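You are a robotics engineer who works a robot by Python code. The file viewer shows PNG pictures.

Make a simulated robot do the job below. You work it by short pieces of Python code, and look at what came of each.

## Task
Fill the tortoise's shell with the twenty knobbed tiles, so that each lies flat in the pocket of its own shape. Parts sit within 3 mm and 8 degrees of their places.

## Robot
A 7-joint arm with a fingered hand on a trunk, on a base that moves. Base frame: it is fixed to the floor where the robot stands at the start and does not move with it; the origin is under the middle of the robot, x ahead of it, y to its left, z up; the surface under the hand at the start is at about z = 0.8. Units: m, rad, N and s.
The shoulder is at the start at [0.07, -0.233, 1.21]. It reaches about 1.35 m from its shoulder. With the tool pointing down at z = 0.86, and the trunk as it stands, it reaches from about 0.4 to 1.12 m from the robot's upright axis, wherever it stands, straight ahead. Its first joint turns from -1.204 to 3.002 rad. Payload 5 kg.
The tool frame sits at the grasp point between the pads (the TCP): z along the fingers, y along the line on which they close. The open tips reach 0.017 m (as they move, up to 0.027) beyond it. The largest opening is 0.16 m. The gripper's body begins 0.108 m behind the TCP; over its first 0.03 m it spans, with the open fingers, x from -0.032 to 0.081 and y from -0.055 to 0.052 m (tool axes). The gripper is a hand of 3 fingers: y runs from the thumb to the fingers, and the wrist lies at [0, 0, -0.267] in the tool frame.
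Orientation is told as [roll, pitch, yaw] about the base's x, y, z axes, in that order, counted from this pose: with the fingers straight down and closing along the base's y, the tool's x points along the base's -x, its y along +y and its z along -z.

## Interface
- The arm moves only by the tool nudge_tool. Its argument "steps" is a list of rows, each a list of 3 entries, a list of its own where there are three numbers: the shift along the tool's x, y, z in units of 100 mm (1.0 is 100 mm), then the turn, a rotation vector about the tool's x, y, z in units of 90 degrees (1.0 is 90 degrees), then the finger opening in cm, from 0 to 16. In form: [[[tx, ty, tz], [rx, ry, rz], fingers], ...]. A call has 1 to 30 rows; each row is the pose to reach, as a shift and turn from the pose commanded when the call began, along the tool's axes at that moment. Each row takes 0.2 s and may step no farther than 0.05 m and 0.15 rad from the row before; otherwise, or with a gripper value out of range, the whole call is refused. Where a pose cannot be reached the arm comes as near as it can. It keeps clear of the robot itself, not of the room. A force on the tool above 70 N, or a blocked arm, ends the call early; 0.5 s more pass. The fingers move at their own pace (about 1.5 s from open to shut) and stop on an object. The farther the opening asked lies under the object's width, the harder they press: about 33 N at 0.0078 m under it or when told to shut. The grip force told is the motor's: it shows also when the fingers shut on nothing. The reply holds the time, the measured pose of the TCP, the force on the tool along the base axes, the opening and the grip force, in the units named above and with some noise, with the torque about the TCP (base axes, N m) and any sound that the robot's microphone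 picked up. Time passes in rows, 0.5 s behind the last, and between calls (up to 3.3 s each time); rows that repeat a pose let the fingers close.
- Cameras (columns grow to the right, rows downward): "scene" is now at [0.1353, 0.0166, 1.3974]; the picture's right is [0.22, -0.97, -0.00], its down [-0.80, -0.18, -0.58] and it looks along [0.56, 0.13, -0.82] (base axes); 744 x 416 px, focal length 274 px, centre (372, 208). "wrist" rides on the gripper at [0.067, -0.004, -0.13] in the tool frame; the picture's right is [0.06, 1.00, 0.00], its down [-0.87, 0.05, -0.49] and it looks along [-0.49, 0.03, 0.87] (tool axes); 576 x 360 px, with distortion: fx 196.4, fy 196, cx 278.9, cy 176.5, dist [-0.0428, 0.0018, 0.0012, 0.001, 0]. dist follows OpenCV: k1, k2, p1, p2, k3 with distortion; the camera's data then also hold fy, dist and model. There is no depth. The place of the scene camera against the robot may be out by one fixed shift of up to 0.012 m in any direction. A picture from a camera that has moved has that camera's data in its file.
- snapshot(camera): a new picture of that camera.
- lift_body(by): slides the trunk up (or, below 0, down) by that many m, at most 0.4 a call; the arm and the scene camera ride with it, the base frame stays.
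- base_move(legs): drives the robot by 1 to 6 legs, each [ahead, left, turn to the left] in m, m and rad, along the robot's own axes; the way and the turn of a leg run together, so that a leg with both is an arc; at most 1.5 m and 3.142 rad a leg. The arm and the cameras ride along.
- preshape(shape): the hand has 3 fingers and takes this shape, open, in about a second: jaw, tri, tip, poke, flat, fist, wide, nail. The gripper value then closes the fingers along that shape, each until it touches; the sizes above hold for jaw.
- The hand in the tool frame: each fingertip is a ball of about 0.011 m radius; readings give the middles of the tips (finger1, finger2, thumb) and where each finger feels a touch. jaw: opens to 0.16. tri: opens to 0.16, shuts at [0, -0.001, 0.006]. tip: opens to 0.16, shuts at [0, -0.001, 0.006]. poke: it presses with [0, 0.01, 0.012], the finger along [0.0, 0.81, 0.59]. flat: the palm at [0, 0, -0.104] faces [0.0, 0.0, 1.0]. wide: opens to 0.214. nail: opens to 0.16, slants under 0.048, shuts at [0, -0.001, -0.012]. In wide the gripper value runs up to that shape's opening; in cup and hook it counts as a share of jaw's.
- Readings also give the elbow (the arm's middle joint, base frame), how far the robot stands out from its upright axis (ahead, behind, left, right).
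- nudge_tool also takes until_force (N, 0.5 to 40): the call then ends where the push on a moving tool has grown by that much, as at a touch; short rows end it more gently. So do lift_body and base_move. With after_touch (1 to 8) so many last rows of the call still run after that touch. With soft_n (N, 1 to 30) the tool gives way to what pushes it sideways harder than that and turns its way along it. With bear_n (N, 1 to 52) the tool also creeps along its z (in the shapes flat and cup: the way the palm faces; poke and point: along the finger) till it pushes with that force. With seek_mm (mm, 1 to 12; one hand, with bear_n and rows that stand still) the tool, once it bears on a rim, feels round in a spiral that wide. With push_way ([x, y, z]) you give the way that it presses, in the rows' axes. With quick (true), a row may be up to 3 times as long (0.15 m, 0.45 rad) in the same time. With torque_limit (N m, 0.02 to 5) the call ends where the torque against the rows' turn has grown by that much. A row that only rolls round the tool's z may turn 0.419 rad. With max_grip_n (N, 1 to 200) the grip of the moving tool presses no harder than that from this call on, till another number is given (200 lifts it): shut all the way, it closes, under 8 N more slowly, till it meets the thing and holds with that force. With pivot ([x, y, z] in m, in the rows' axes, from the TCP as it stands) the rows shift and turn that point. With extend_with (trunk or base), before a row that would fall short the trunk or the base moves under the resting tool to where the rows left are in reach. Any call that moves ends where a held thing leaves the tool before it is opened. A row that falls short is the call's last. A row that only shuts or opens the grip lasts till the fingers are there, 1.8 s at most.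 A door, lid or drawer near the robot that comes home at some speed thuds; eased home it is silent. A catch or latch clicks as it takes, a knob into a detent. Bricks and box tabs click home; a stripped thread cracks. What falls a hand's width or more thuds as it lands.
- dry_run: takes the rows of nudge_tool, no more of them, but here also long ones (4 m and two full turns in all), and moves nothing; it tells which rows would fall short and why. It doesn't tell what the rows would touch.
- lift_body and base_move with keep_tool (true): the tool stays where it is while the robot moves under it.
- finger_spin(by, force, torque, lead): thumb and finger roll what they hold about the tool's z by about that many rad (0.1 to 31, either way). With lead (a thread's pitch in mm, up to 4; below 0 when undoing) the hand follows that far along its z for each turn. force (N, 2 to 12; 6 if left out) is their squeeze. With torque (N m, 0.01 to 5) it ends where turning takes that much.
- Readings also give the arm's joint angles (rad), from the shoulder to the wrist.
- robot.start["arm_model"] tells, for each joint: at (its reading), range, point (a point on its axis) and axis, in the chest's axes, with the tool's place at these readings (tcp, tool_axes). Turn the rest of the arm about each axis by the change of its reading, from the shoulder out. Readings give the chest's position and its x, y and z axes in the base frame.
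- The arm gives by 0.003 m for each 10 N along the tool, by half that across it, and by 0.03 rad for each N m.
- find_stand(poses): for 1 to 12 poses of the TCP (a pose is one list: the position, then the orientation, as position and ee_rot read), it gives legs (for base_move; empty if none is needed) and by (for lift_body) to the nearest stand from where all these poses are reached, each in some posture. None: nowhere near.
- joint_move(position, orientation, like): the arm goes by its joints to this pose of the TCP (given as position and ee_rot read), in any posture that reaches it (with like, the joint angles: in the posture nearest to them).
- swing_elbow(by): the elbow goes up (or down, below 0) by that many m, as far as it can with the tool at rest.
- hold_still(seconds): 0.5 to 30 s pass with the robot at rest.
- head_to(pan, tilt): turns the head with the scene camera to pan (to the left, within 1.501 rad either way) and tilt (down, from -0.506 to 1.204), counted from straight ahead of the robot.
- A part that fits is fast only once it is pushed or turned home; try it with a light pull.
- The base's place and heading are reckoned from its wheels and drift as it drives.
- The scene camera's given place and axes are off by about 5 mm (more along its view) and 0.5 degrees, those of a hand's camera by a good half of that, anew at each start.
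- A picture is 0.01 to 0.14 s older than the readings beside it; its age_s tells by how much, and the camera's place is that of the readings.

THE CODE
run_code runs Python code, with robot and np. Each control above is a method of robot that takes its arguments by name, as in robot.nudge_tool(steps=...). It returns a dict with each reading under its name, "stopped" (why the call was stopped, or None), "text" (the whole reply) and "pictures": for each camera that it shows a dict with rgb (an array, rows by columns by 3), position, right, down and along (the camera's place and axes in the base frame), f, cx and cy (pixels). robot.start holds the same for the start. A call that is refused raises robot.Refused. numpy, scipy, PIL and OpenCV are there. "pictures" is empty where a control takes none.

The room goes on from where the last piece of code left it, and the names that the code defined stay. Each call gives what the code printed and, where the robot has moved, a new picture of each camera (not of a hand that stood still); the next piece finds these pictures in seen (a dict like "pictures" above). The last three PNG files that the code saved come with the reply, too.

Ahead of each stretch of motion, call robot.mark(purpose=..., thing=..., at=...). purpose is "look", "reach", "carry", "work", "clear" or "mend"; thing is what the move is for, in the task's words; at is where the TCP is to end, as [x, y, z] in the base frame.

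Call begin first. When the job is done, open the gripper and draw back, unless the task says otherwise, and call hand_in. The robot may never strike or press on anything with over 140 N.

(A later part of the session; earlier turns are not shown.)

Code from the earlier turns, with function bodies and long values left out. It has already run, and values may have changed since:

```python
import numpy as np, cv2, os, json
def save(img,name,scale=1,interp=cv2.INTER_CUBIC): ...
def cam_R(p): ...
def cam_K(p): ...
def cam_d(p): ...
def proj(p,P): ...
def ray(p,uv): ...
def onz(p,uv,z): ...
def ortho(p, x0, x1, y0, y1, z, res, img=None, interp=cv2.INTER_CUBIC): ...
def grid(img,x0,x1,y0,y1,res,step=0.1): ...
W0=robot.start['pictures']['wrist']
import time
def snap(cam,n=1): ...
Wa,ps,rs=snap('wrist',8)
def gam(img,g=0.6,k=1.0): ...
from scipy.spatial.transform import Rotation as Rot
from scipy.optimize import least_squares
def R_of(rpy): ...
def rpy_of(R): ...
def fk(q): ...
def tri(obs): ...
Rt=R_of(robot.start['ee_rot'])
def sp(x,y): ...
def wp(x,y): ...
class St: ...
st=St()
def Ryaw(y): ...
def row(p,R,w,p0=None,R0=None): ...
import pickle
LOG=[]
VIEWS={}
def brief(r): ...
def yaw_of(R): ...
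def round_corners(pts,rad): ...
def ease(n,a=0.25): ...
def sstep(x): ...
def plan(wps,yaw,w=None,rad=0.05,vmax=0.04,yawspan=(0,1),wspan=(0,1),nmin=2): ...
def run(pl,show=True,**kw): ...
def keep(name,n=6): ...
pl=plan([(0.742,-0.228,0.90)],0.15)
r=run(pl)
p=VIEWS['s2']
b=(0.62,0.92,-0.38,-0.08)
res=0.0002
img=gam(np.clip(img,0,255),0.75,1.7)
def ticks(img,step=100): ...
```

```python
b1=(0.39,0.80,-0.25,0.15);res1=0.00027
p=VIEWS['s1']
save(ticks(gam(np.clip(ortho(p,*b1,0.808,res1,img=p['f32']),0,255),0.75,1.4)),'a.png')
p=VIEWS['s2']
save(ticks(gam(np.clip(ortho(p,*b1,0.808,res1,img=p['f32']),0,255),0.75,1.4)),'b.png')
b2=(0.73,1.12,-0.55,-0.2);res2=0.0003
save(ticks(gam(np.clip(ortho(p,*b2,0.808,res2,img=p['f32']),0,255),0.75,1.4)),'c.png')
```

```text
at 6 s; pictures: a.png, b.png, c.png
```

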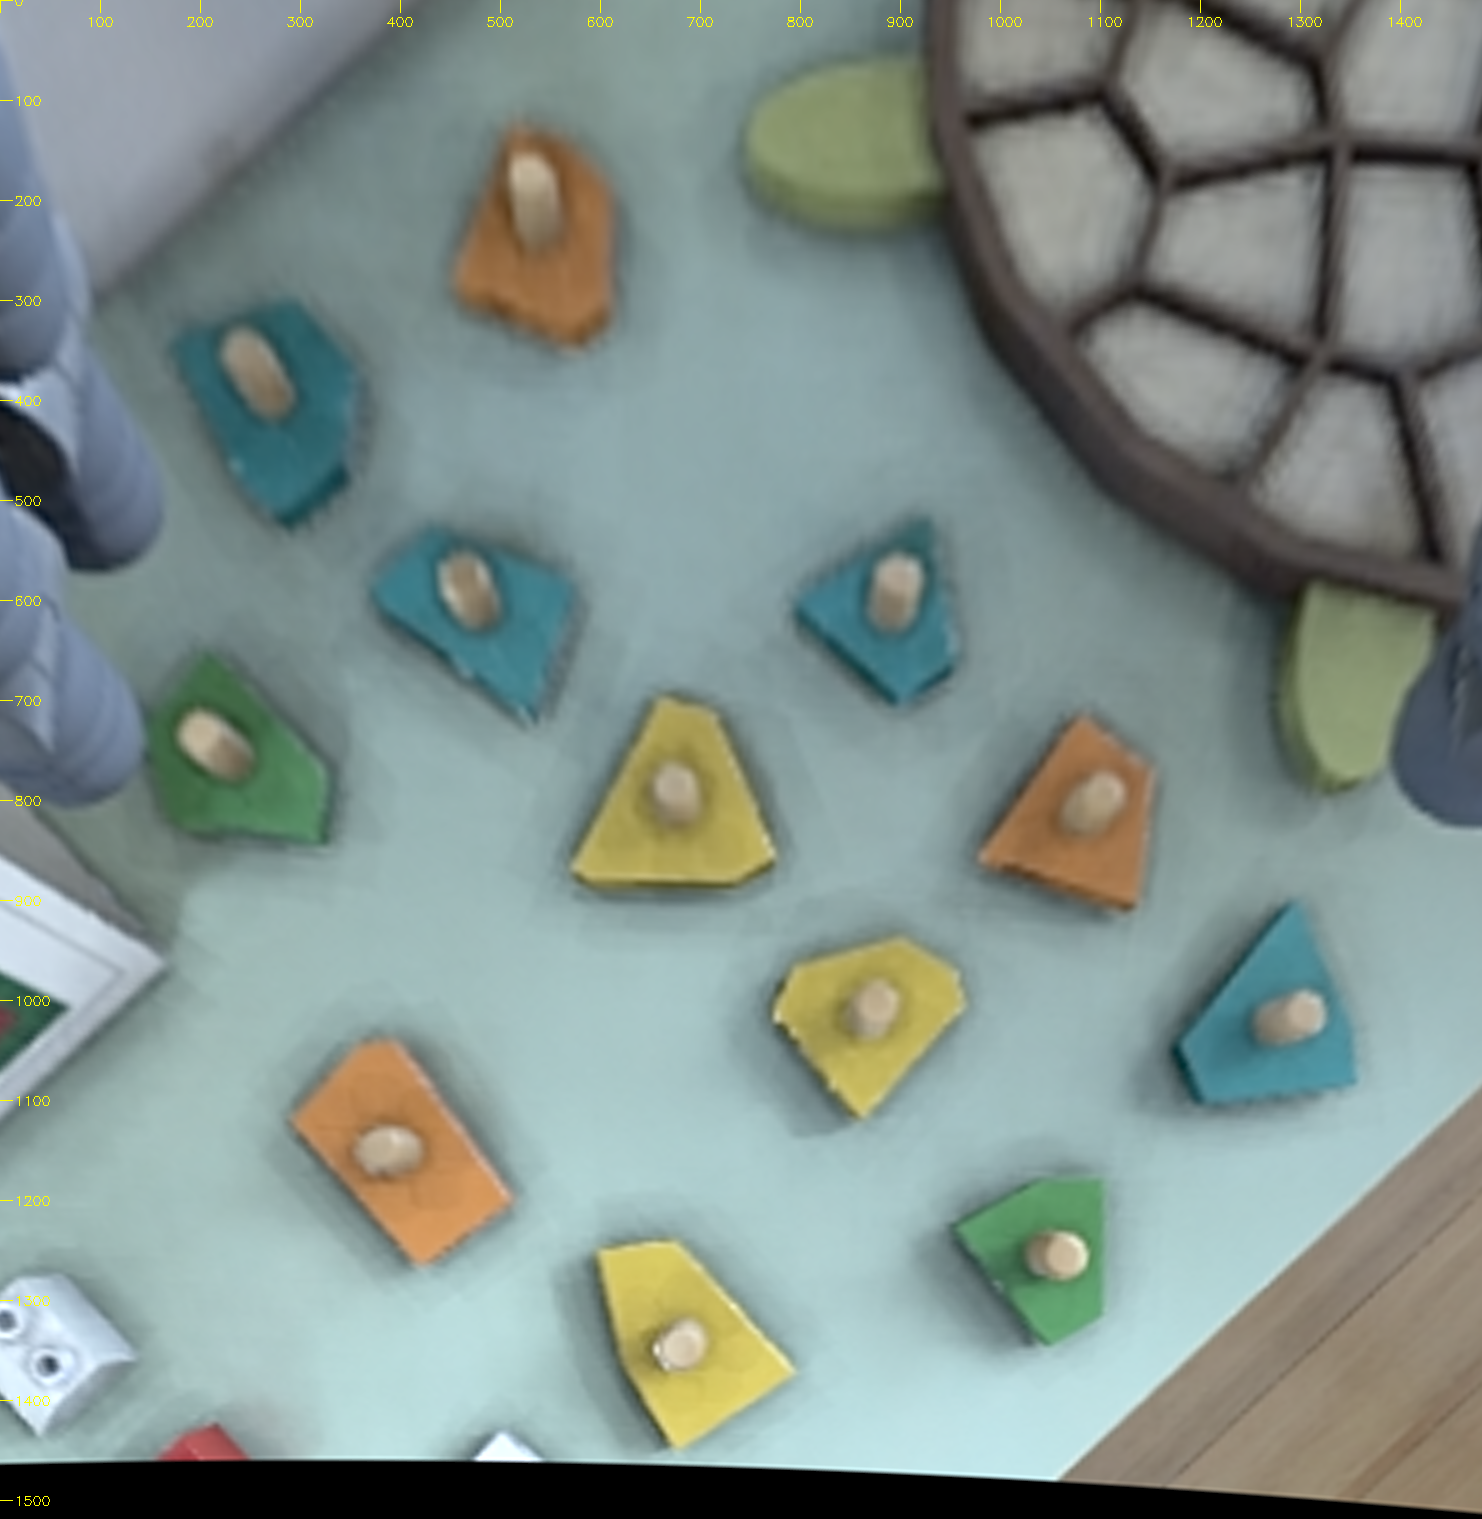

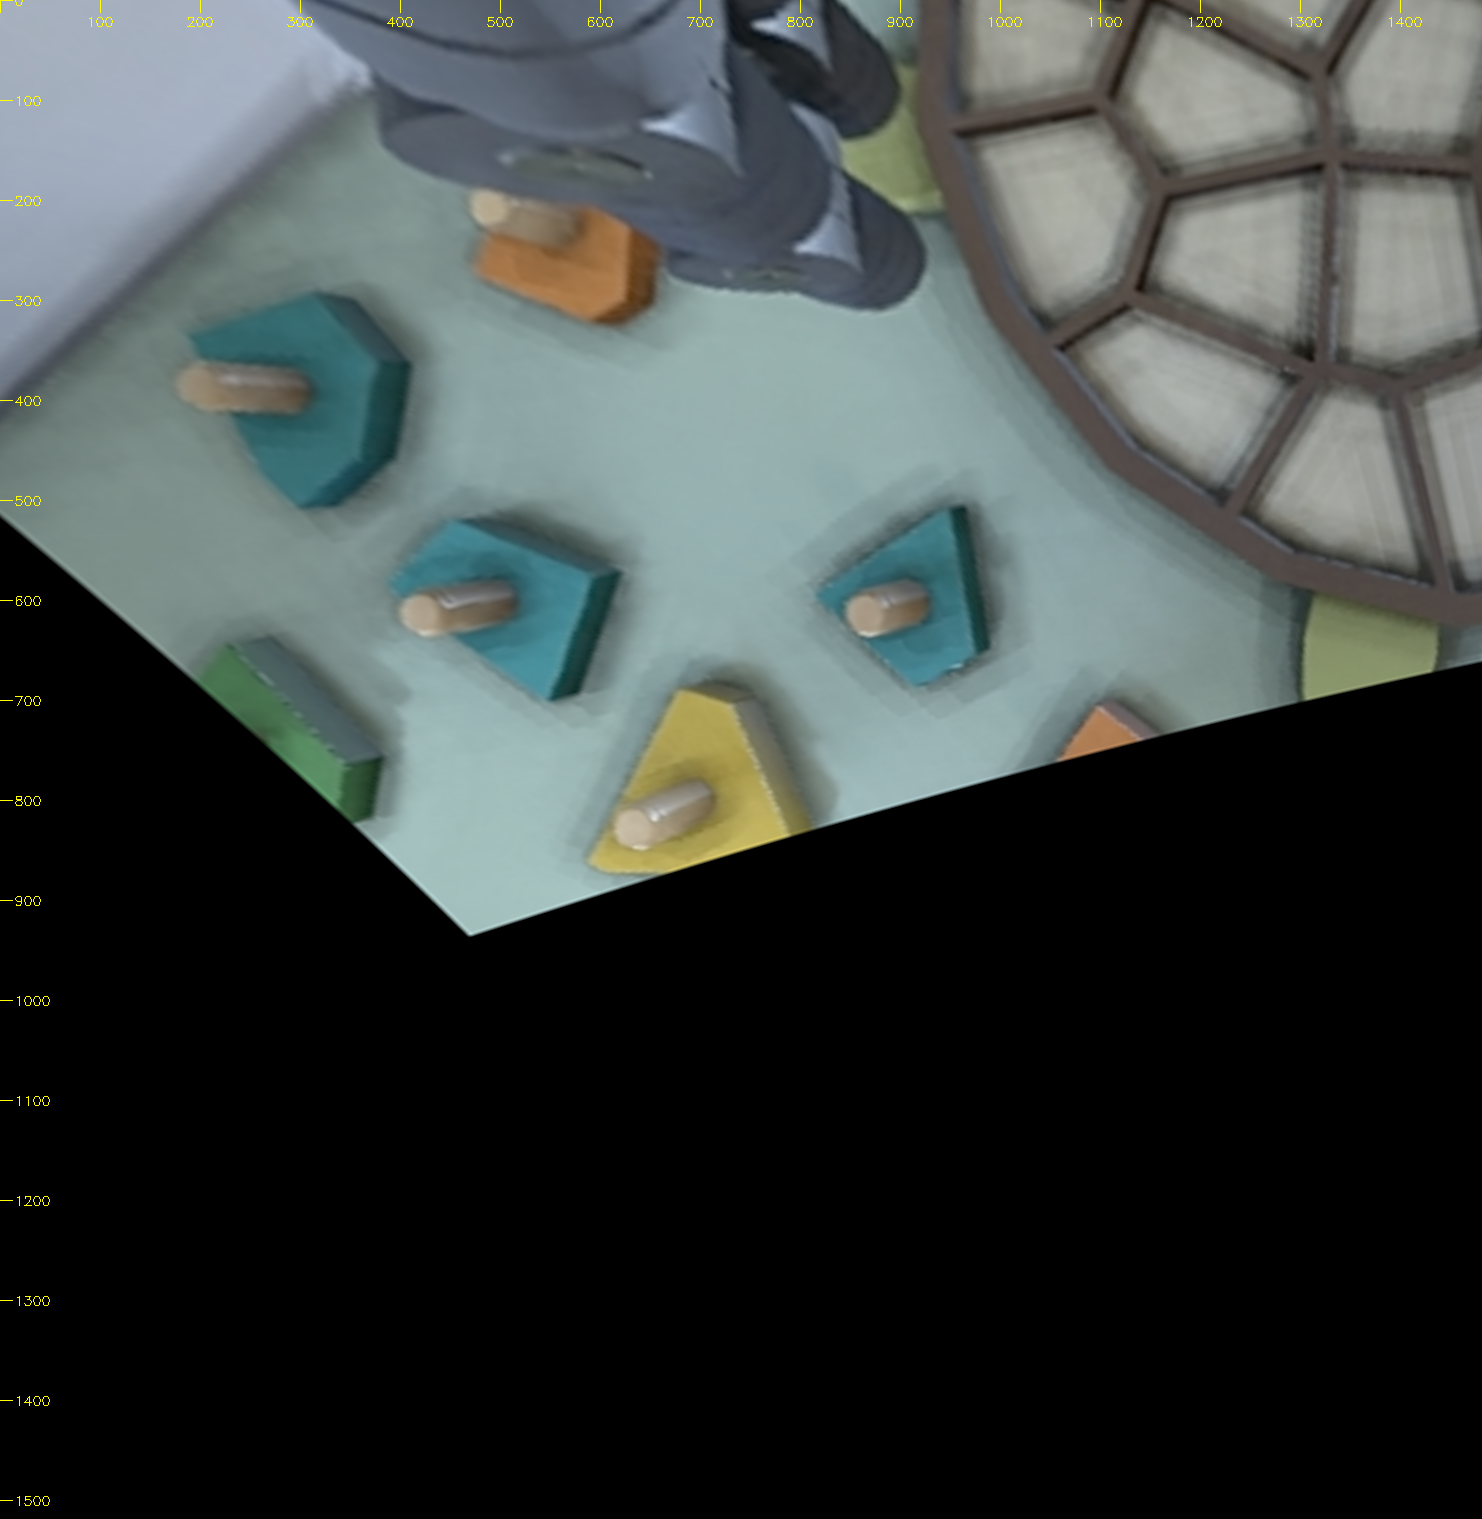

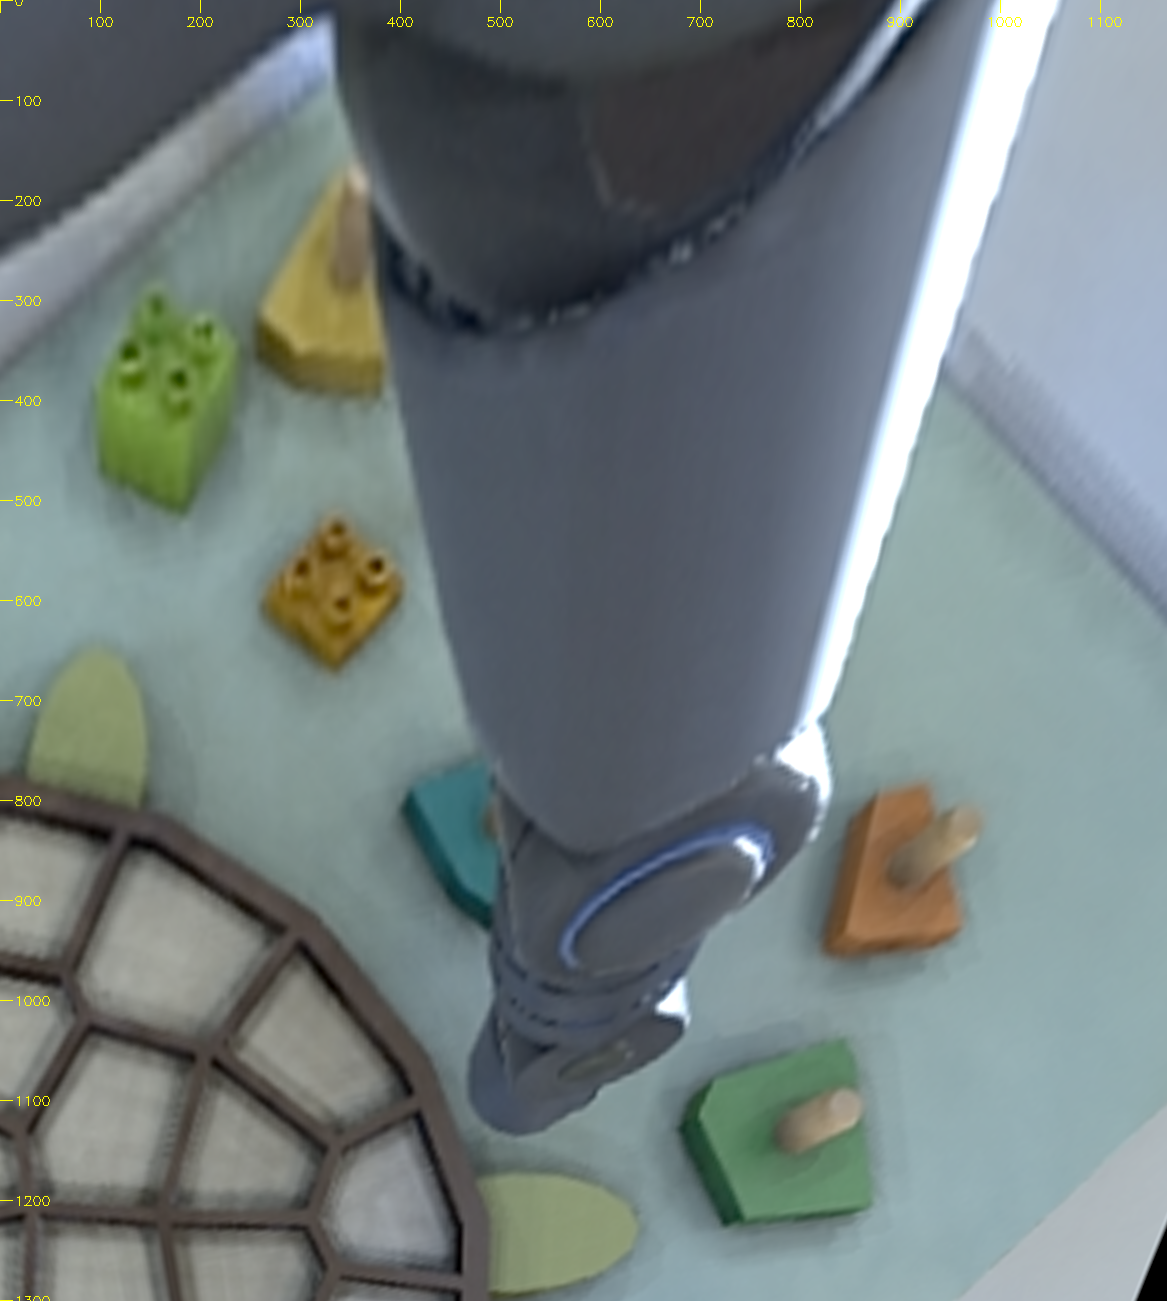

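```python
def px2w(b,res,pts): pts=np.array(pts,float); return np.c_[b[1]-pts[:,1]*res,b[3]-pts[:,0]*res]
def rez(p,xy,z0,z1):
    c=p['position']; return c[:2]+(xy-c[:2])*(c[2]-z1)/(c[2]-z0)
bs=(0.62,0.92,-0.38,-0.08)
J=dict(R1=(272,342),R2=(500,240),R3=(785,262),R4=(1035,415),R5=(1220,660),R6=(1285,927),R7=(1232,1170),R8=(985,1373),R9=(800,1390),R10=(518,1288),R11=(280,1063),R12=(145,775),R13=(155,525),
A=(437,503),B=(525,438),C=(703,470),D=(727,535),E=(908,585),F=(1098,720),G=(1065,833),H=(1097,912),I=(1035,1062),J=(940,1092),K=(880,1068),L=(738,1118),M=(637,1095),N=(385,1005),O=(422,857),P=(345,742),Q=(400,595),S=(637,702),T=(652,820),U=(845,830))
ZS=0.809;ZT=0.803
Jw={k:rez(VIEWS['s2'],px2w(bs,0.0002,[v]),0.812,ZS)[0] for k,v in J.items()}
CELLS={1:'R1 R2 B A',2:'R2 R3 C B',3:'R3 R4 E D C',4:'R4 R5 F E',5:'R5 R6 H G F',6:'R6 R7 I H',7:'R7 R8 J I',8:'R8 R9 L K J',9:'R9 R10 M L',10:'R10 R11 N M',11:'R11 R12 P O N',12:'R12 R13 Q P',13:'R13 R1 A Q',14:'A B C D S Q',15:'D E U T S',16:'E F G U',17:'U G H I J K',18:'T U K L M',19:'O T M N',20:'Q S T O P'}
CELLS={k:v.split() for k,v in CELLS.items()}
outer=rez(VIEWS['s2'],px2w(bs,0.0002,[(378,218),(610,178),(845,243),(1068,390),(1232,597),(1322,830),(1322,1075),(1230,1280),(1058,1402),(822,1440),(575,1372),(358,1230),(195,1020),(105,780),(105,545),(200,347)]),0.812,ZS)
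def R2(a): return np.array([[np.cos(a),-np.sin(a)],[np.sin(a),np.cos(a)]])
def area(P): return 0.5*np.sum(P[:,0]*np.roll(P[:,1],-1)-P[:,1]*np.roll(P[:,0],-1))
def ccw(P): return P if area(P)>0 else P[::-1]
def centroid(P):
    Q=np.roll(P,-1,0);c=P[:,0]*Q[:,1]-P[:,1]*Q[:,0]; return ((P+Q)*c[:,None]).sum(0)/(3*c.sum())
def hplanes(P):
    e=np.roll(P,-1,0)-P;n=np.c_[e[:,1],-e[:,0]];n/=np.linalg.norm(n,axis=1,keepdims=True);return n,(n*P).sum(1)
def clip(P,n,d):
    s=P@n-d;out=[]
    for i in range(len(P)):
        j=(i+1)%len(P)
        if s[i]<=0: out.append(P[i])
        if s[i]*s[j]<0: out.append(P[i]+(P[j]-P[i])*s[i]/(s[i]-s[j]))
    return np.array(out)
def from_hp(N,D,c):
    P=c+0.3*np.array([[-1,-1],[1,-1],[1,1],[-1,1.]])
    for n,d in zip(N,D): P=clip(P,n,d)
    return P
def inset(P,e):
    n,d=hplanes(P);return from_hp(n,d-e,P.mean(0))
def ell(x):
    t=np.arange(16)*np.pi/8; return x[:2]+np.c_[x[3]*np.cos(t),x[4]*np.sin(t)]@R2(x[2]).T
def f(x):
    E=inset(ell(x),-0.008); return np.concatenate([ (o-E[np.argmin(np.linalg.norm(E-o,axis=1))]) for o in outer])*1000
r=least_squares(f,np.r_[outer.mean(0),0.73,0.13,0.105],x_scale=[.01,.01,.1,.01,.01]);EL=r.x;print(EL,np.abs(r.fun).max(),r.fun.std())
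WALLS={}
for k,c in CELLS.items():
    for a,b_ in zip(c,c[1:]+c[:1]):
        if a[0]=='R' and b_[0]=='R': continue
        WALLS.setdefault(tuple(sorted((a,b_))),[]).append(k)
seed0=np.array([np.mean([Jw[j] for j in CELLS[k]],0) for k in range(1,21)])
def f(x):
    S=x.reshape(-1,2);o=[]
    for (a,b_),(i,j) in WALLS.items():
        n=S[j-1]-S[i-1];n=n/np.linalg.norm(n);m=(S[i-1]+S[j-1])/2
        o+=[(Jw[a]-m)@n,(Jw[b_]-m)@n]
    return np.array(o)*1000
r=least_squares(f,seed0.ravel());SEED=r.x.reshape(-1,2);print('voronoi',r.fun.std(),np.abs(r.fun).max(),len(r.fun))
print(((SEED-EL[:2])@R2(EL[2])*1000).round(1))
```

```text
[ 0.7592769  -0.2225678   0.84873904  0.13222687  0.10319725] 3.2692728831436035 1.8717756598763506
voronoi 0.4011588860385354 1.0006937579587583 78
[[ 107.6  -28.3]
 [  79.4  -60.3]
 [  29.1  -77.8]
 [ -25.1  -82.3]
 [ -74.4  -62.8]
 [ -98.2  -30.6]
 [-107.    12.5]
 [ -78.5   46.1]
 [ -57.4   75.2]
 [  -5.2   85. ]
 [  56.    68.1]
 [  95.6   36.8]
 [ 109.7    6.8]
 [  53.7  -16.1]
 [   5.3  -26.3]
 [ -29.4  -44.1]
 [ -53.8  -16.1]
 [ -26.6   16.2]
 [   9.9   45.5]
 [  43.2   18.2]]
at 6 s; pictures: none, as the robot has not moved
```

```python
def ell(x):
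    t=np.arange(16)*np.pi/8+x[5]; return x[:2]+np.c_[x[3]*np.cos(t),x[4]*np.sin(t)]@R2(x[2]).T
def f(x):
    E=inset(ell(x),-0.008); return np.concatenate([ (o-E[np.argmin(np.linalg.norm(E-o,axis=1))]) for o in outer])*1000
for ph in [0,0.1,0.2,0.3]:
    r=least_squares(f,np.r_[outer.mean(0),0.73,0.13,0.105,ph],x_scale=[.01,.01,.1,.01,.01,.1]);print(r.x,np.abs(r.fun).max(),r.fun.std())
EL=r.x
def pockets(SEED,EL,w):
    E=ell(EL);n0,d0=hplanes(E);out={}
    for i in range(20):
        P=E.copy()
        for j in range(20):
            if j==i: continue
            n=SEED[j]-SEED[i];n=n/np.linalg.norm(n);P=clip(P,n,n@(SEED[i]+SEED[j])/2-w/2)
        out[i+1]=P
    return out
PK=pockets(SEED,EL,0.004)
s1=VIEWS['s1'];s2=VIEWS['s2']
TD={'o1':[(518,120),(570,145),(612,200),(605,310),(570,328),(457,275)],
't1':[(170,345),(290,298),(358,370),(342,465),(283,510)],
't2':[(370,590),(430,526),(577,580),(535,708)],
't3':[(795,600),(930,513),(955,650),(900,688)],
'g1':[(210,652),(326,768),(322,835),(172,822),(145,735)],
'y1':[(662,697),(713,708),(776,858),(735,882),(570,878)],
'o2':[(1088,712),(1155,768),(1137,903),(980,858)],
'y2':[(795,970),(902,936),(957,970),(965,1002),(862,1118),(775,1018)],
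't4':[(1298,900),(1352,1030),(1357,1082),(1205,1102),(1182,1048)],
'o3':[(293,1120),(365,1042),(393,1040),(510,1200),(420,1268)],
'y3':[(597,1250),(675,1240),(795,1372),(675,1450),(622,1365)],
'g2':[(955,1227),(1042,1177),(1105,1178),(1103,1315),(1050,1347)]}
TP={k:ccw(rez(s1,px2w(b1,res1,v),0.808,ZT)) for k,v in TD.items()}
TP['g3']=ccw(rez(s2,px2w(b2,res2,[(712,1080),(848,1037),(873,1203),(745,1215),(700,1115)]),0.808,ZT))
TP['o4']=ccw(rez(s2,px2w(b2,res2,[(878,792),(928,783),(963,922),(845,935)]),0.808,ZT))
def dens(P,n=60):
    Q=np.r_[P,P[:1]];s=np.r_[0,np.cumsum(np.linalg.norm(np.diff(Q,axis=0),axis=1))];t=np.linspace(0,s[-1],n,endpoint=False)
    return np.c_[np.interp(t,s,Q[:,0]),np.interp(t,s,Q[:,1])]
def radial(P,c,th):
    n,d=hplanes(P);u=np.c_[np.cos(th),np.sin(th)];den=u@n.T
    return np.min(np.where(den>1e-9,(d-n@c)/np.maximum(den,1e-9),9),1)
TH=np.arange(360)*np.pi/180
def match(T,clr=0.001):
    rt=radial(T,centroid(T),TH);o=[]
    for k,P in PK.items():
        Q=inset(P,clr);rp=radial(Q,centroid(Q),TH)
        c=np.array([np.sqrt(np.mean((np.roll(rt,s)-rp)**2)) for s in range(360)])*1000
        s=c.argmin();o.append((round(c[s],2),k,(s+180)%360-180,round(np.mean(rp-rt)*1000,2)))
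    return sorted(o)
for k,T in TP.items(): print(k,centroid(T).round(3),[tuple(map(float,m)) for m in match(T)[:3]])
```

```text
[ 0.7592769  -0.2225678   0.76266946  0.13245094  0.10297451  0.08827257] 1.6441285993611943 0.6183317696193674
[ 0.7592769  -0.2225678   0.76266946  0.13245094  0.10297451  0.08827257] 1.644128616004381 0.6183317696194279
[ 0.7592769  -0.2225678   0.76266947  0.13245094  0.10297451  0.08827257] 1.6441285004369366 0.6183317696194545
[ 0.7592769  -0.2225678   0.76266946  0.13245094  0.10297451  0.08827258] 1.6441285962542906 0.6183317696194331
o1 [0.742 0.004] [(1.39, 14.0, 86.0, 1.2), (1.87, 12.0, -79.0, -0.38), (2.34, 19.0, 99.0, 0.32)]
t1 [0.697 0.077] [(1.83, 11.0, -11.0, 1.64), (2.28, 10.0, -145.0, 0.25), (2.45, 9.0, 157.0, -0.7)]
t2 [0.639 0.021] [(0.86, 4.0, 164.0, 0.59), (2.6, 10.0, -5.0, 2.14), (2.61, 13.0, 175.0, -1.83)]
t3 [ 0.639 -0.091] [(1.06, 16.0, 43.0, 0.79), (2.02, 1.0, -5.0, 1.49), (2.9, 5.0, -103.0, 2.0)]
g1 [0.597 0.089] [(0.88, 20.0, 19.0, 0.03), (2.42, 17.0, -76.0, -0.18), (2.56, 4.0, -5.0, -0.56)]
y1 [ 0.584 -0.033] [(0.95, 7.0, 36.0, 0.74), (2.4, 19.0, 91.0, -0.83), (2.46, 9.0, -133.0, -1.06)]
o2 [ 0.581 -0.144] [(1.0, 12.0, -71.0, 0.7), (1.67, 6.0, 96.0, 0.57), (1.73, 19.0, 106.0, 1.4)]
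y2 [ 0.527 -0.085] [(0.48, 17.0, -130.0, 0.32), (1.88, 12.0, -37.0, 0.06), (1.9, 5.0, 54.0, -1.09)]
t4 [ 0.524 -0.197] [(0.54, 9.0, -128.0, 0.48), (2.24, 5.0, -124.0, -1.15), (2.38, 17.0, 55.0, 0.26)]
o3 [0.489 0.043] [(0.58, 8.0, -28.0, 0.49), (2.85, 10.0, -160.0, -0.53), (2.96, 15.0, 122.0, 0.26)]
y3 [ 0.438 -0.034] [(0.35, 10.0, 27.0, 0.26), (1.84, 4.0, -164.0, -1.29), (2.64, 20.0, -136.0, -0.7)]
g2 [ 0.462 -0.134] [(0.47, 1.0, 7.0, 0.38), (1.35, 16.0, 54.0, -0.32), (2.0, 5.0, 157.0, 0.89)]
g3 [ 0.783 -0.442] [(0.63, 3.0, 49.0, 0.55), (2.82, 18.0, 169.0, -0.82), (3.05, 2.0, 70.0, -2.44)]
o4 [ 0.864 -0.476] [(0.99, 13.0, -121.0, 0.81), (2.92, 1.0, -155.0, 1.69), (3.02, 16.0, -112.0, 0.99)]
at 6 s; pictures: none, as the robot has not moved
```

```python
from scipy.special import ndtr
gy,gx=np.mgrid[0:360,0:576]
_n=cv2.undistortPointsIter(np.stack([gx,gy],-1).reshape(-1,1,2).astype(float),cam_K(W0),cam_d(W0),None,None,(3,50,1e-9)).reshape(360,576,2)
RAYW=np.dstack([_n,np.ones((360,576))])
gy,gx=np.mgrid[0:416,0:744]; RAYS=np.dstack([(gx-372)/273.5,(gy-208)/273.5,np.ones((416,744))])
CAL=np.zeros(6)
def orthon(R): u,s,vt=np.linalg.svd(R); return u@vt
def camc(v,cal=None,dv=None):
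    "corrected camera"
    cal=(CAL if 'dist' in v else np.zeros(6)) if cal is None else cal
    dv=v.get('dv',np.zeros(6)) if dv is None else dv
    R=orthon(cam_R(v)); x=cal+dv
    Rn=Rot.from_rotvec(x[:3]).as_matrix()@R
    o={k:v[k] for k in ('f','fy','cx','cy','dist','rgb','f32','mask') if k in v}
    o.update(position=v['position']+R.T@x[3:6],right=Rn[0],down=Rn[1],along=Rn[2]); return o
def cam_in(c,Ro,to):
    o=dict(c);R=cam_R(c)@Ro;o.update(position=Ro.T@(c['position']-to),right=R[0],down=R[1],along=R[2]);return o
SIG=0.62;HALO=0.25
def ESF(u): return (1+HALO)*ndtr(u/SIG)-HALO*ndtr(u/1.3)
def roi_st(c,A,e,n,t0,t1,s0,s1):
    "c in object frame, top plane z=0"
    cs=np.array([np.r_[A+e*t+n*s,0] for t in(t0,t1) for s in(s0,s1)]);uv=proj(c,cs)
    H,W=c['f32'].shape[:2]
    if not np.isfinite(uv).all(): return None
    x0,y0=np.floor(uv.min(0)).astype(int)-1;x1,y1=np.ceil(uv.max(0)).astype(int)+2
    if x0<0 or y0<0 or x1>W or y1>H: return None
    d=(RAYW if W==576 else RAYS)[y0:y1,x0:x1]@cam_R(c)
    xy=c['position'][:2]+d[...,:2]*(-c['position'][2]/d[...,2:3])
    s=(xy-A)@n;t=(xy-A)@e
    m=(t>=t0)&(t<=t1)&(s>=s0)&(s<=s1)
    return s,t,m,xy,(slice(y0,y1),slice(x0,x1))
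def mpp(c,X,e,n):
    uv=proj(c,np.array([np.r_[X,0],np.r_[X+e*1e-4,0],np.r_[X+n*1e-4,0]]));a=(uv[1]-uv[0])/1e-4;b=(uv[2]-uv[0])/1e-4
    return np.linalg.norm(a)/abs(a[0]*b[1]-a[1]*b[0]),1/np.linalg.norm(a)
def sidew(c,A,n,h): return max(0,n@(c['position'][:2]-A)*h/(c['position'][2]+h))
def solve_scan(Dm,y,Pm,py):
    "Dm (K,N,M) designs, y (N,3), prior rows Pm (r,M), py (r,3)"
    G=np.einsum('knm,knl->kml',Dm,Dm)+Pm.T@Pm+1e-6*np.eye(Dm.shape[2]);b=np.einsum('knm,nc->kmc',Dm,y)+Pm.T@py
    x=np.linalg.solve(G,b);return (y**2).sum()+(py**2).sum()-np.einsum('kmc,kmc->k',x,b),x
def pickmin(ds,cost,N):
    i=cost.argmin()
    if i==0 or i==len(ds)-1: return None
    a=cost[i-1]-2*cost[i]+cost[i+1];h=ds[1]-ds[0];d=ds[i]-h*(cost[i+1]-cost[i-1])/(2*a)
    var=cost[i]/max(3*N-12,3)+1.0
    w=np.exp(-(cost-cost[i])/(2*var*6));w/=w.sum()
    return d,max(np.sqrt(2*var*6*h*h/a),np.sqrt(w@(ds-d)**2)),i,np.sqrt(var)
def edge_piece(c,A,e,n,t0,t1,h,rng,ctop=None,excl=None,sidek=0.6,inner=2.5,outer=2.5,wtop=2.0):
    X=A+e*(t0+t1)/2;ms,mt=mpp(c,X,e,n)
    if not np.isfinite(ms): return None
    w=sidew(c,A,n,h)
    g=roi_st(c,A,e,n,t0,t1,-rng-inner*ms,w+rng+outer*ms)
    if g is None: return None
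    s,t,m,xy,sl=g;n0=m.sum()
    if 'mask' in c: m=m&~c['mask'][sl]
    if excl is not None: m=m&~excl(xy,s)
    if m.sum()<12 or m.sum()<0.65*n0: return None
    s=s[m];y=c['f32'][sl][m].astype(float)
    ds=np.arange(-rng,rng+1e-9,min(0.1*ms,rng/6));u=(s[None]-ds[:,None])/ms;wp=w/ms
    a=ESF(u);b=ESF(u-wp)
    Dm=np.stack([1-a,a-b,b,np.maximum(u-wp,0)/3],-1)
    Pm=[[-sidek*0.35,0.35,0,0],[0,0,0,1.0]];py=[np.zeros(3),np.zeros(3)]
    if ctop is not None: Pm.append([wtop,0,0,0]);py.append(wtop*ctop)
    cost,x=solve_scan(Dm,y,np.array(Pm),np.array(py));o=pickmin(ds,cost,len(s))
    if o is None: return None
    d,sd,i,rms=o;Xm=A+e*t[m].mean()+n*d
    return dict(X=Xm,uv=proj(c,np.r_[Xm,0]),d=d,sd=np.hypot(sd,0.08*ms),ms=ms,col=x[i],rms=rms,cost=cost[i],N=len(s),w=w)
def wall_piece(c,A,e,n,t0,t1,h,wt,rng,ctop=None):
    X=A+e*(t0+t1)/2;ms,mt=mpp(c,X,e,n)
    if not np.isfinite(ms): return None
    wp=sidew(c,A+n*wt/2,n,h);wm=sidew(c,A-n*wt/2,-n,h)
    g=roi_st(c,A,e,n,t0,t1,-wt/2-wm-rng-2*ms,wt/2+wp+rng+2*ms)
    if g is None: return None
    s,t,m,xy,sl=g;n0=m.sum()
    if 'mask' in c: m=m&~c['mask'][sl]
    if m.sum()<15 or m.sum()<0.9*n0: return None
    s=s[m];y=c['f32'][sl][m].astype(float)
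    ds=np.arange(-rng,rng+1e-9,min(0.1*ms,rng/6));u=(s[None]-ds[:,None])/ms;hw=wt/2/ms
    a=ESF(u-hw);b=ESF(u-hw-wp/ms);a2=ESF(-u-hw);b2=ESF(-u-hw-wm/ms)
    Dm=np.stack([1-a-a2,a-b+a2-b2,b,np.maximum(u-hw-wp/ms,0)/3,b2,np.maximum(-u-hw-wm/ms,0)/3],-1)
    Pm=[[-0.55*0.5,0.5,0,0,0,0],[0,0,0,.3,0,0],[0,0,0,0,0,.3]];py=[np.zeros(3)]*3
    if ctop is not None: Pm.append([3,0,0,0,0,0]);py.append(3*ctop)
    cost,x=solve_scan(Dm,y,np.array(Pm),np.array(py));o=pickmin(ds,cost,len(s))
    if o is None: return None
    d,sd,i,rms=o;Xm=A+e*t[m].mean()+n*d
    return dict(X=Xm,uv=proj(c,np.r_[Xm,0]),d=d,sd=np.hypot(sd,0.1*ms),ms=ms,col=x[i],rms=rms,cost=cost[i],N=len(s))
def pieces(L,m0,m1,plen):
    if L-m0-m1<0.004: return []
    k=max(1,int(round((L-m0-m1)/plen)));ts=np.linspace(m0,L-m1,k+1);return list(zip(ts[:-1],ts[1:]))
def mkmask(polys,shape=(360,576)):
    m=np.zeros(shape,np.uint8)
    for P in polys: cv2.fillPoly(m,[np.round(np.array(P)).astype(np.int32)],1)
    return cv2.dilate(m,np.ones((5,5),np.uint8))>0
MOPEN=mkmask([np.array([(0,1080),(70,1075),(290,905),(328,625),(320,580),(385,490),(390,465),(480,423),(530,435),(545,470),(535,620),(600,810),(625,895),(870,850),(1080,895),(1140,690),(1112,545),(1160,510),(1145,450),(1185,408),(1300,455),(1305,490),(1402,555),(1440,850),(1465,925),(1650,1080)])/3])
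for k in ('s1','s2'): VIEWS[k]['mask']=MOPEN
Wa['mask']=MOPEN;VIEWS['s0']=Wa
def wall_segs(SEED,rimP):
    out={}
    for i in range(20):
        P=rimP.copy()
        for j in range(20):
            if j!=i: n=SEED[j]-SEED[i];n=n/np.linalg.norm(n);P=clip(P,n,n@(SEED[i]+SEED[j])/2)
        for j in range(i+1,20):
            n=SEED[j]-SEED[i];n=n/np.linalg.norm(n);s=np.abs(P@n-n@(SEED[i]+SEED[j])/2)<1e-8
            if s.sum()==2: out[(i+1,j+1)]=(P[s][0],P[s][1],n)
    return out
RIM=inset(ccw(outer),0.008)
def meas_walls(v,h=0.004,wt=0.004,rng=0.0015,skip=(),ctop=None,plen=0.012,c=None):
    c=cam_in(camc(v) if c is None else c,np.eye(3),np.array([0,0,ZS]));o=[]
    for key,(A,B,n) in wall_segs(SEED,RIM).items():
        if key[0] in skip or key[1] in skip: continue
        L=np.linalg.norm(B-A);e=(B-A)/L
        for t0,t1 in pieces(L,0.005,0.005,plen):
            m=wall_piece(c,A,e,n,t0,t1,h,wt,rng,ctop)
            if m: m['key']=key;o.append(m)
    return o
t=time.time();o=meas_walls(s2);print(len(o),time.time()-t,np.std([m['d'] for m in o])*1000,np.median([m['sd'] for m in o])*1000,np.median([m['rms'] for m in o]))
CB=np.median([m['col'][0] for m in o],0);print(CB)
for wt in [0.003,0.0035,0.004,0.0045,0.005]:
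    print(wt,[round(np.mean([m['rms'] for m in meas_walls(s2,h,wt,ctop=CB)]),3) for h in [0.002,0.003,0.004,0.005,0.006]])
```

```text
85 0.15940165519714355 0.5623115581167948 0.23639359414492683 4.4384030634284315
[34.72632859 30.81172911 29.40521608]
0.003 [np.float64(4.825), np.float64(4.737), np.float64(4.69), np.float64(4.712), np.float64(4.753)]
0.0035 [np.float64(4.846), np.float64(4.767), np.float64(4.743), np.float64(4.736), np.float64(4.753)]
0.004 [np.float64(4.947), np.float64(4.811), np.float64(4.768), np.float64(4.775), np.float64(4.842)]
0.0045 [np.float64(5.015), np.float64(4.933), np.float64(4.941), np.float64(5.025), np.float64(5.146)]
0.005 [np.float64(5.3), np.float64(5.203), np.float64(5.299), np.float64(5.417), np.float64(5.498)]
at 6 s; pictures: none, as the robot has not moved
```

```python
try:
    import matplotlib; matplotlib.use('Agg'); import matplotlib.pyplot as plt; print('mpl')
except Exception as e: print(e)
def plotprof(items,name,W=380,H=230,cols=4,ymax=120,xr=8):
    rows=(len(items)+cols-1)//cols;im=np.full((rows*H,cols*W,3),255,np.uint8)
    for k,(s,y,marks,lab) in enumerate(items):
        ox,oy=(k%cols)*W,(k//cols)*H;X=lambda s:int(ox+W/2+s*1000/xr*W/2)
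        cv2.rectangle(im,(ox,oy),(ox+W,oy+H),(0,0,0),1);cv2.putText(im,lab,(ox+5,oy+15),0,0.5,(0,0,0),1)
        for m in marks: cv2.line(im,(X(m),oy),(X(m),oy+H),(180,180,180),1)
        for si,yi in zip(s,y):
            for ch,col in enumerate([(255,0,0),(0,160,0),(0,0,255)]): cv2.circle(im,(X(si),int(oy+H-yi[ch]/ymax*H)),1,col,-1)
    save(im,name)
c=cam_in(camc(s2),np.eye(3),np.array([0,0,ZS]));items=[]
for key,(A,B,n) in wall_segs(SEED,RIM).items():
    L=np.linalg.norm(B-A);e=(B-A)/L
    if L<0.035: continue
    s,t,m,xy,sl=roi_st(c,A,e,n,0.008,L-0.008,-0.008,0.008)
    wp_=sidew(c,A,n,0.004);wm=sidew(c,A,-n,0.004)
    items.append((s[m],c['f32'][sl][m],[-0.002-wm,-0.002,0.002,0.002+wp_],str(key)))
plotprof(items[:24],'a.png')
```

```text
No module named 'matplotlib'
at 6 s; pictures: a.png
```

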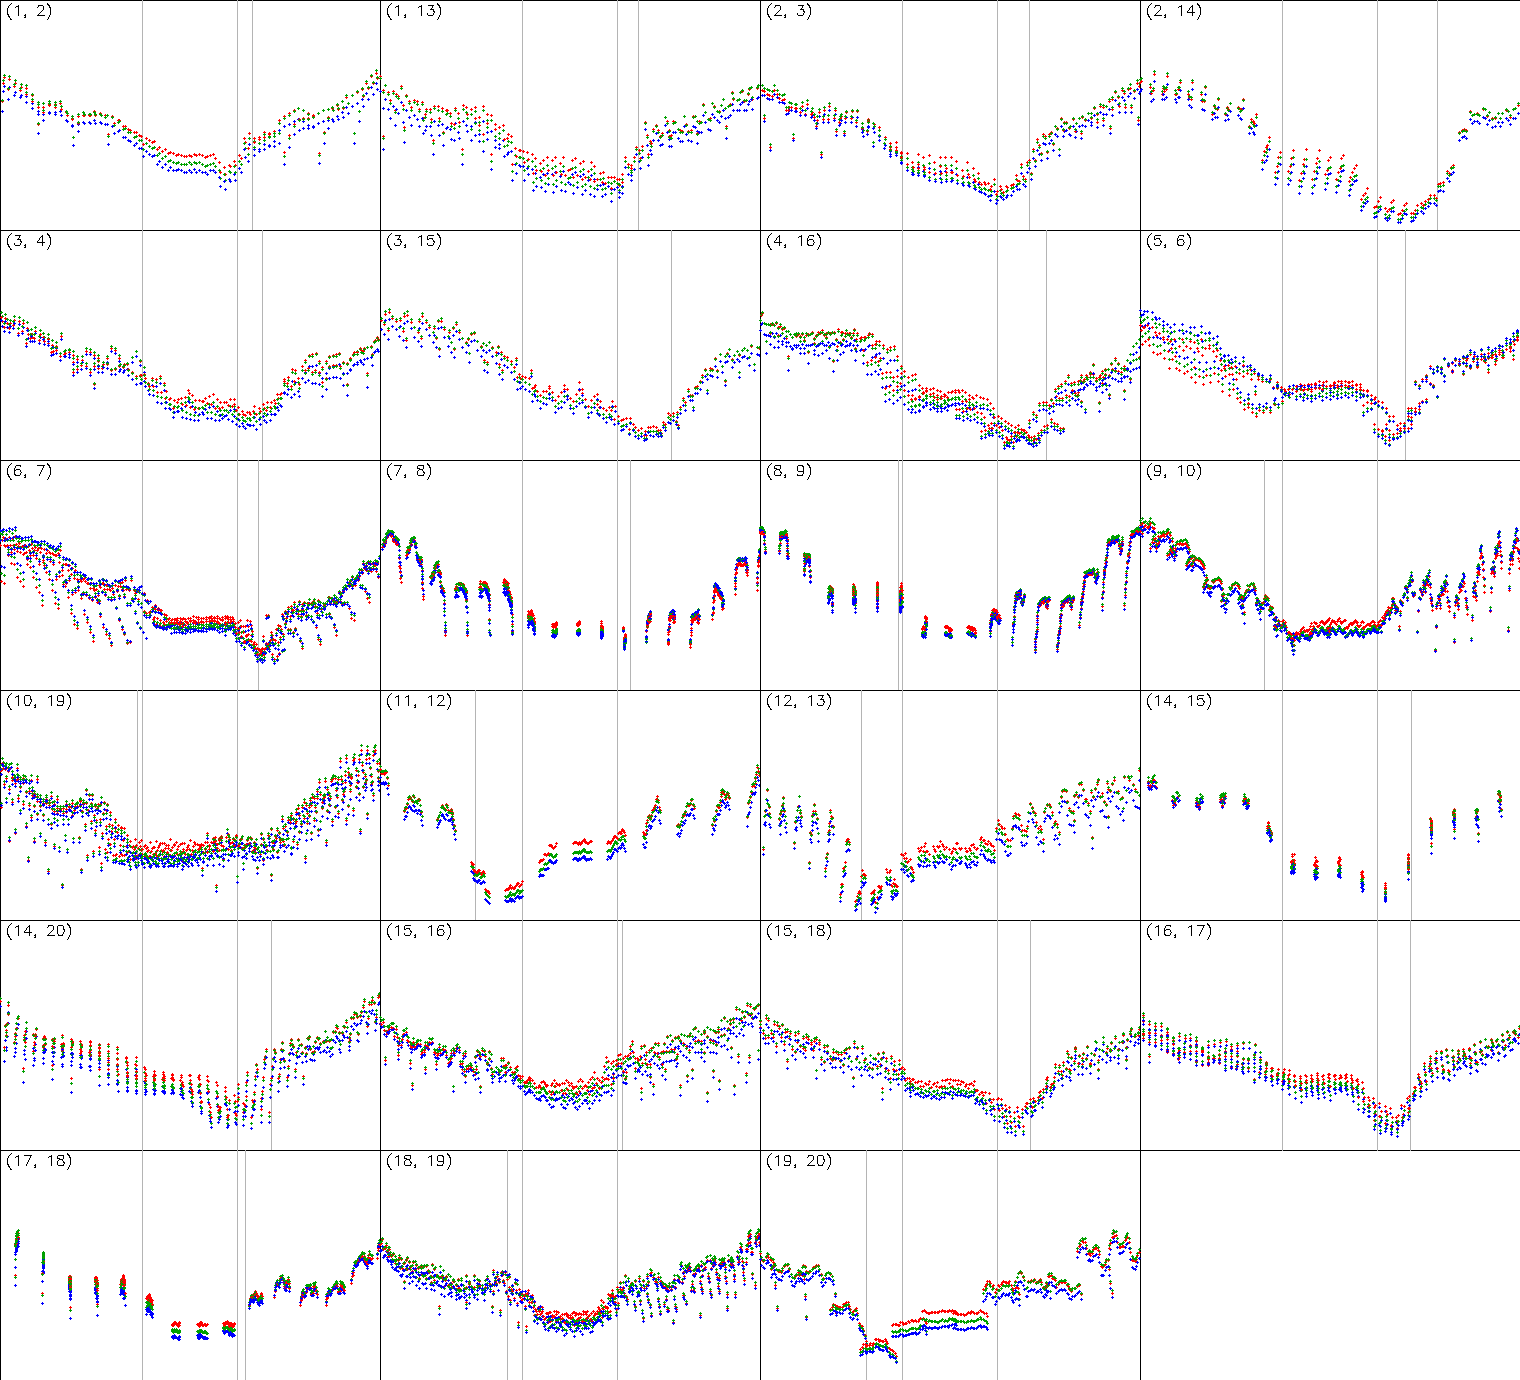

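```python
def wall_piece(c,A,e,n,t0,t1,h,wt,rng,ctop=None):
    X=A+e*(t0+t1)/2;ms,mt=mpp(c,X,e,n)
    if not np.isfinite(ms): return None
    wp=sidew(c,A+n*wt/2,n,h);wm=sidew(c,A-n*wt/2,-n,h)
    g=roi_st(c,A,e,n,t0,t1,-wt/2-wm-rng-1.5*ms,wt/2+wp+rng+1.5*ms)
    if g is None: return None
    s,t,m,xy,sl=g;n0=m.sum()
    if 'mask' in c: m=m&~c['mask'][sl]
    if m.sum()<15 or m.sum()<0.9*n0: return None
    s=s[m];y=c['f32'][sl][m].astype(float);tt=(t[m]-t[m].mean())/(t1-t0)
    ds=np.arange(-rng,rng+1e-9,min(0.1*ms,rng/6));u=(s[None]-ds[:,None])/ms;hw=wt/2/ms
    a=ESF(u-hw);b=ESF(u-hw-wp/ms);a2=ESF(-u-hw);b2=ESF(-u-hw-wm/ms)
    Dm=np.stack([1-a-a2,a-b+a2-b2,b,np.maximum(u-hw-wp/ms,0)/3,b2,np.maximum(-u-hw-wm/ms,0)/3,(1-b-b2)*tt,b*tt,b2*tt],-1)
    Pm=np.zeros((6,9));Pm[0,:2]=[-0.5*0.4,0.4];Pm[1,3]=Pm[2,5]=.3;Pm[3,6]=Pm[4,7]=Pm[5,8]=.3
    cost,x=solve_scan(Dm,y,Pm,np.zeros((6,3)));o=pickmin(ds,cost,len(s))
    if o is None: return None
    d,sd,i,rms=o;Xm=A+e*t[m].mean()+n*d
    return dict(X=Xm,uv=proj(c,np.r_[Xm,0]),d=d,sd=np.hypot(sd,0.1*ms),ms=ms,col=x[i],rms=rms,cost=cost[i],N=len(s))
for SIG,HALO in [(0.35,0),(0.45,0),(0.55,0),(0.5,0.25),(0.6,0.25),(0.6,0.5)]:
    print(SIG,HALO,[round(np.mean([m['cost']/m['N']/3 for m in meas_walls(s2,0.004,wt,rng=0.001)]),3) for wt in [0.0025,0.003,0.0035,0.004]])
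SIG,HALO=0.45,0
for h in [0.003,0.0035,0.004,0.0045,0.005,0.006]:
    print(h,[round(np.mean([m['cost']/m['N']/3 for m in meas_walls(s2,h,wt,rng=0.001)]),3) for wt in [0.0025,0.003,0.0035,0.004]])
```

```text
0.35 0 [np.float64(9.326), np.float64(9.301), np.float64(9.329), np.float64(9.24)]
0.45 0 [np.float64(8.987), np.float64(8.981), np.float64(8.63), np.float64(8.596)]
0.55 0 [np.float64(9.358), np.float64(8.858), np.float64(8.485), np.float64(8.308)]
0.5 0.25 [np.float64(8.834), np.float64(8.899), np.float64(8.462), np.float64(8.441)]
0.6 0.25 [np.float64(9.254), np.float64(8.787), np.float64(8.361), np.float64(8.166)]
0.6 0.5 [np.float64(8.807), np.float64(8.765), np.float64(8.245), np.float64(8.052)]
0.003 [np.float64(9.663), np.float64(9.343), np.float64(8.797), np.float64(8.959)]
0.0035 [np.float64(9.416), np.float64(9.155), np.float64(8.943), np.float64(8.951)]
0.004 [np.float64(8.987), np.float64(8.981), np.float64(8.63), np.float64(8.596)]
0.0045 [np.float64(8.957), np.float64(8.639), np.float64(8.476), np.float64(8.251)]
0.005 [np.float64(8.573), np.float64(8.477), np.float64(8.061), np.float64(7.994)]
0.006 [np.float64(8.533), np.float64(8.376), np.float64(7.957), np.float64(8.594)]
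at 6 s; pictures: none, as the robot has not moved
```

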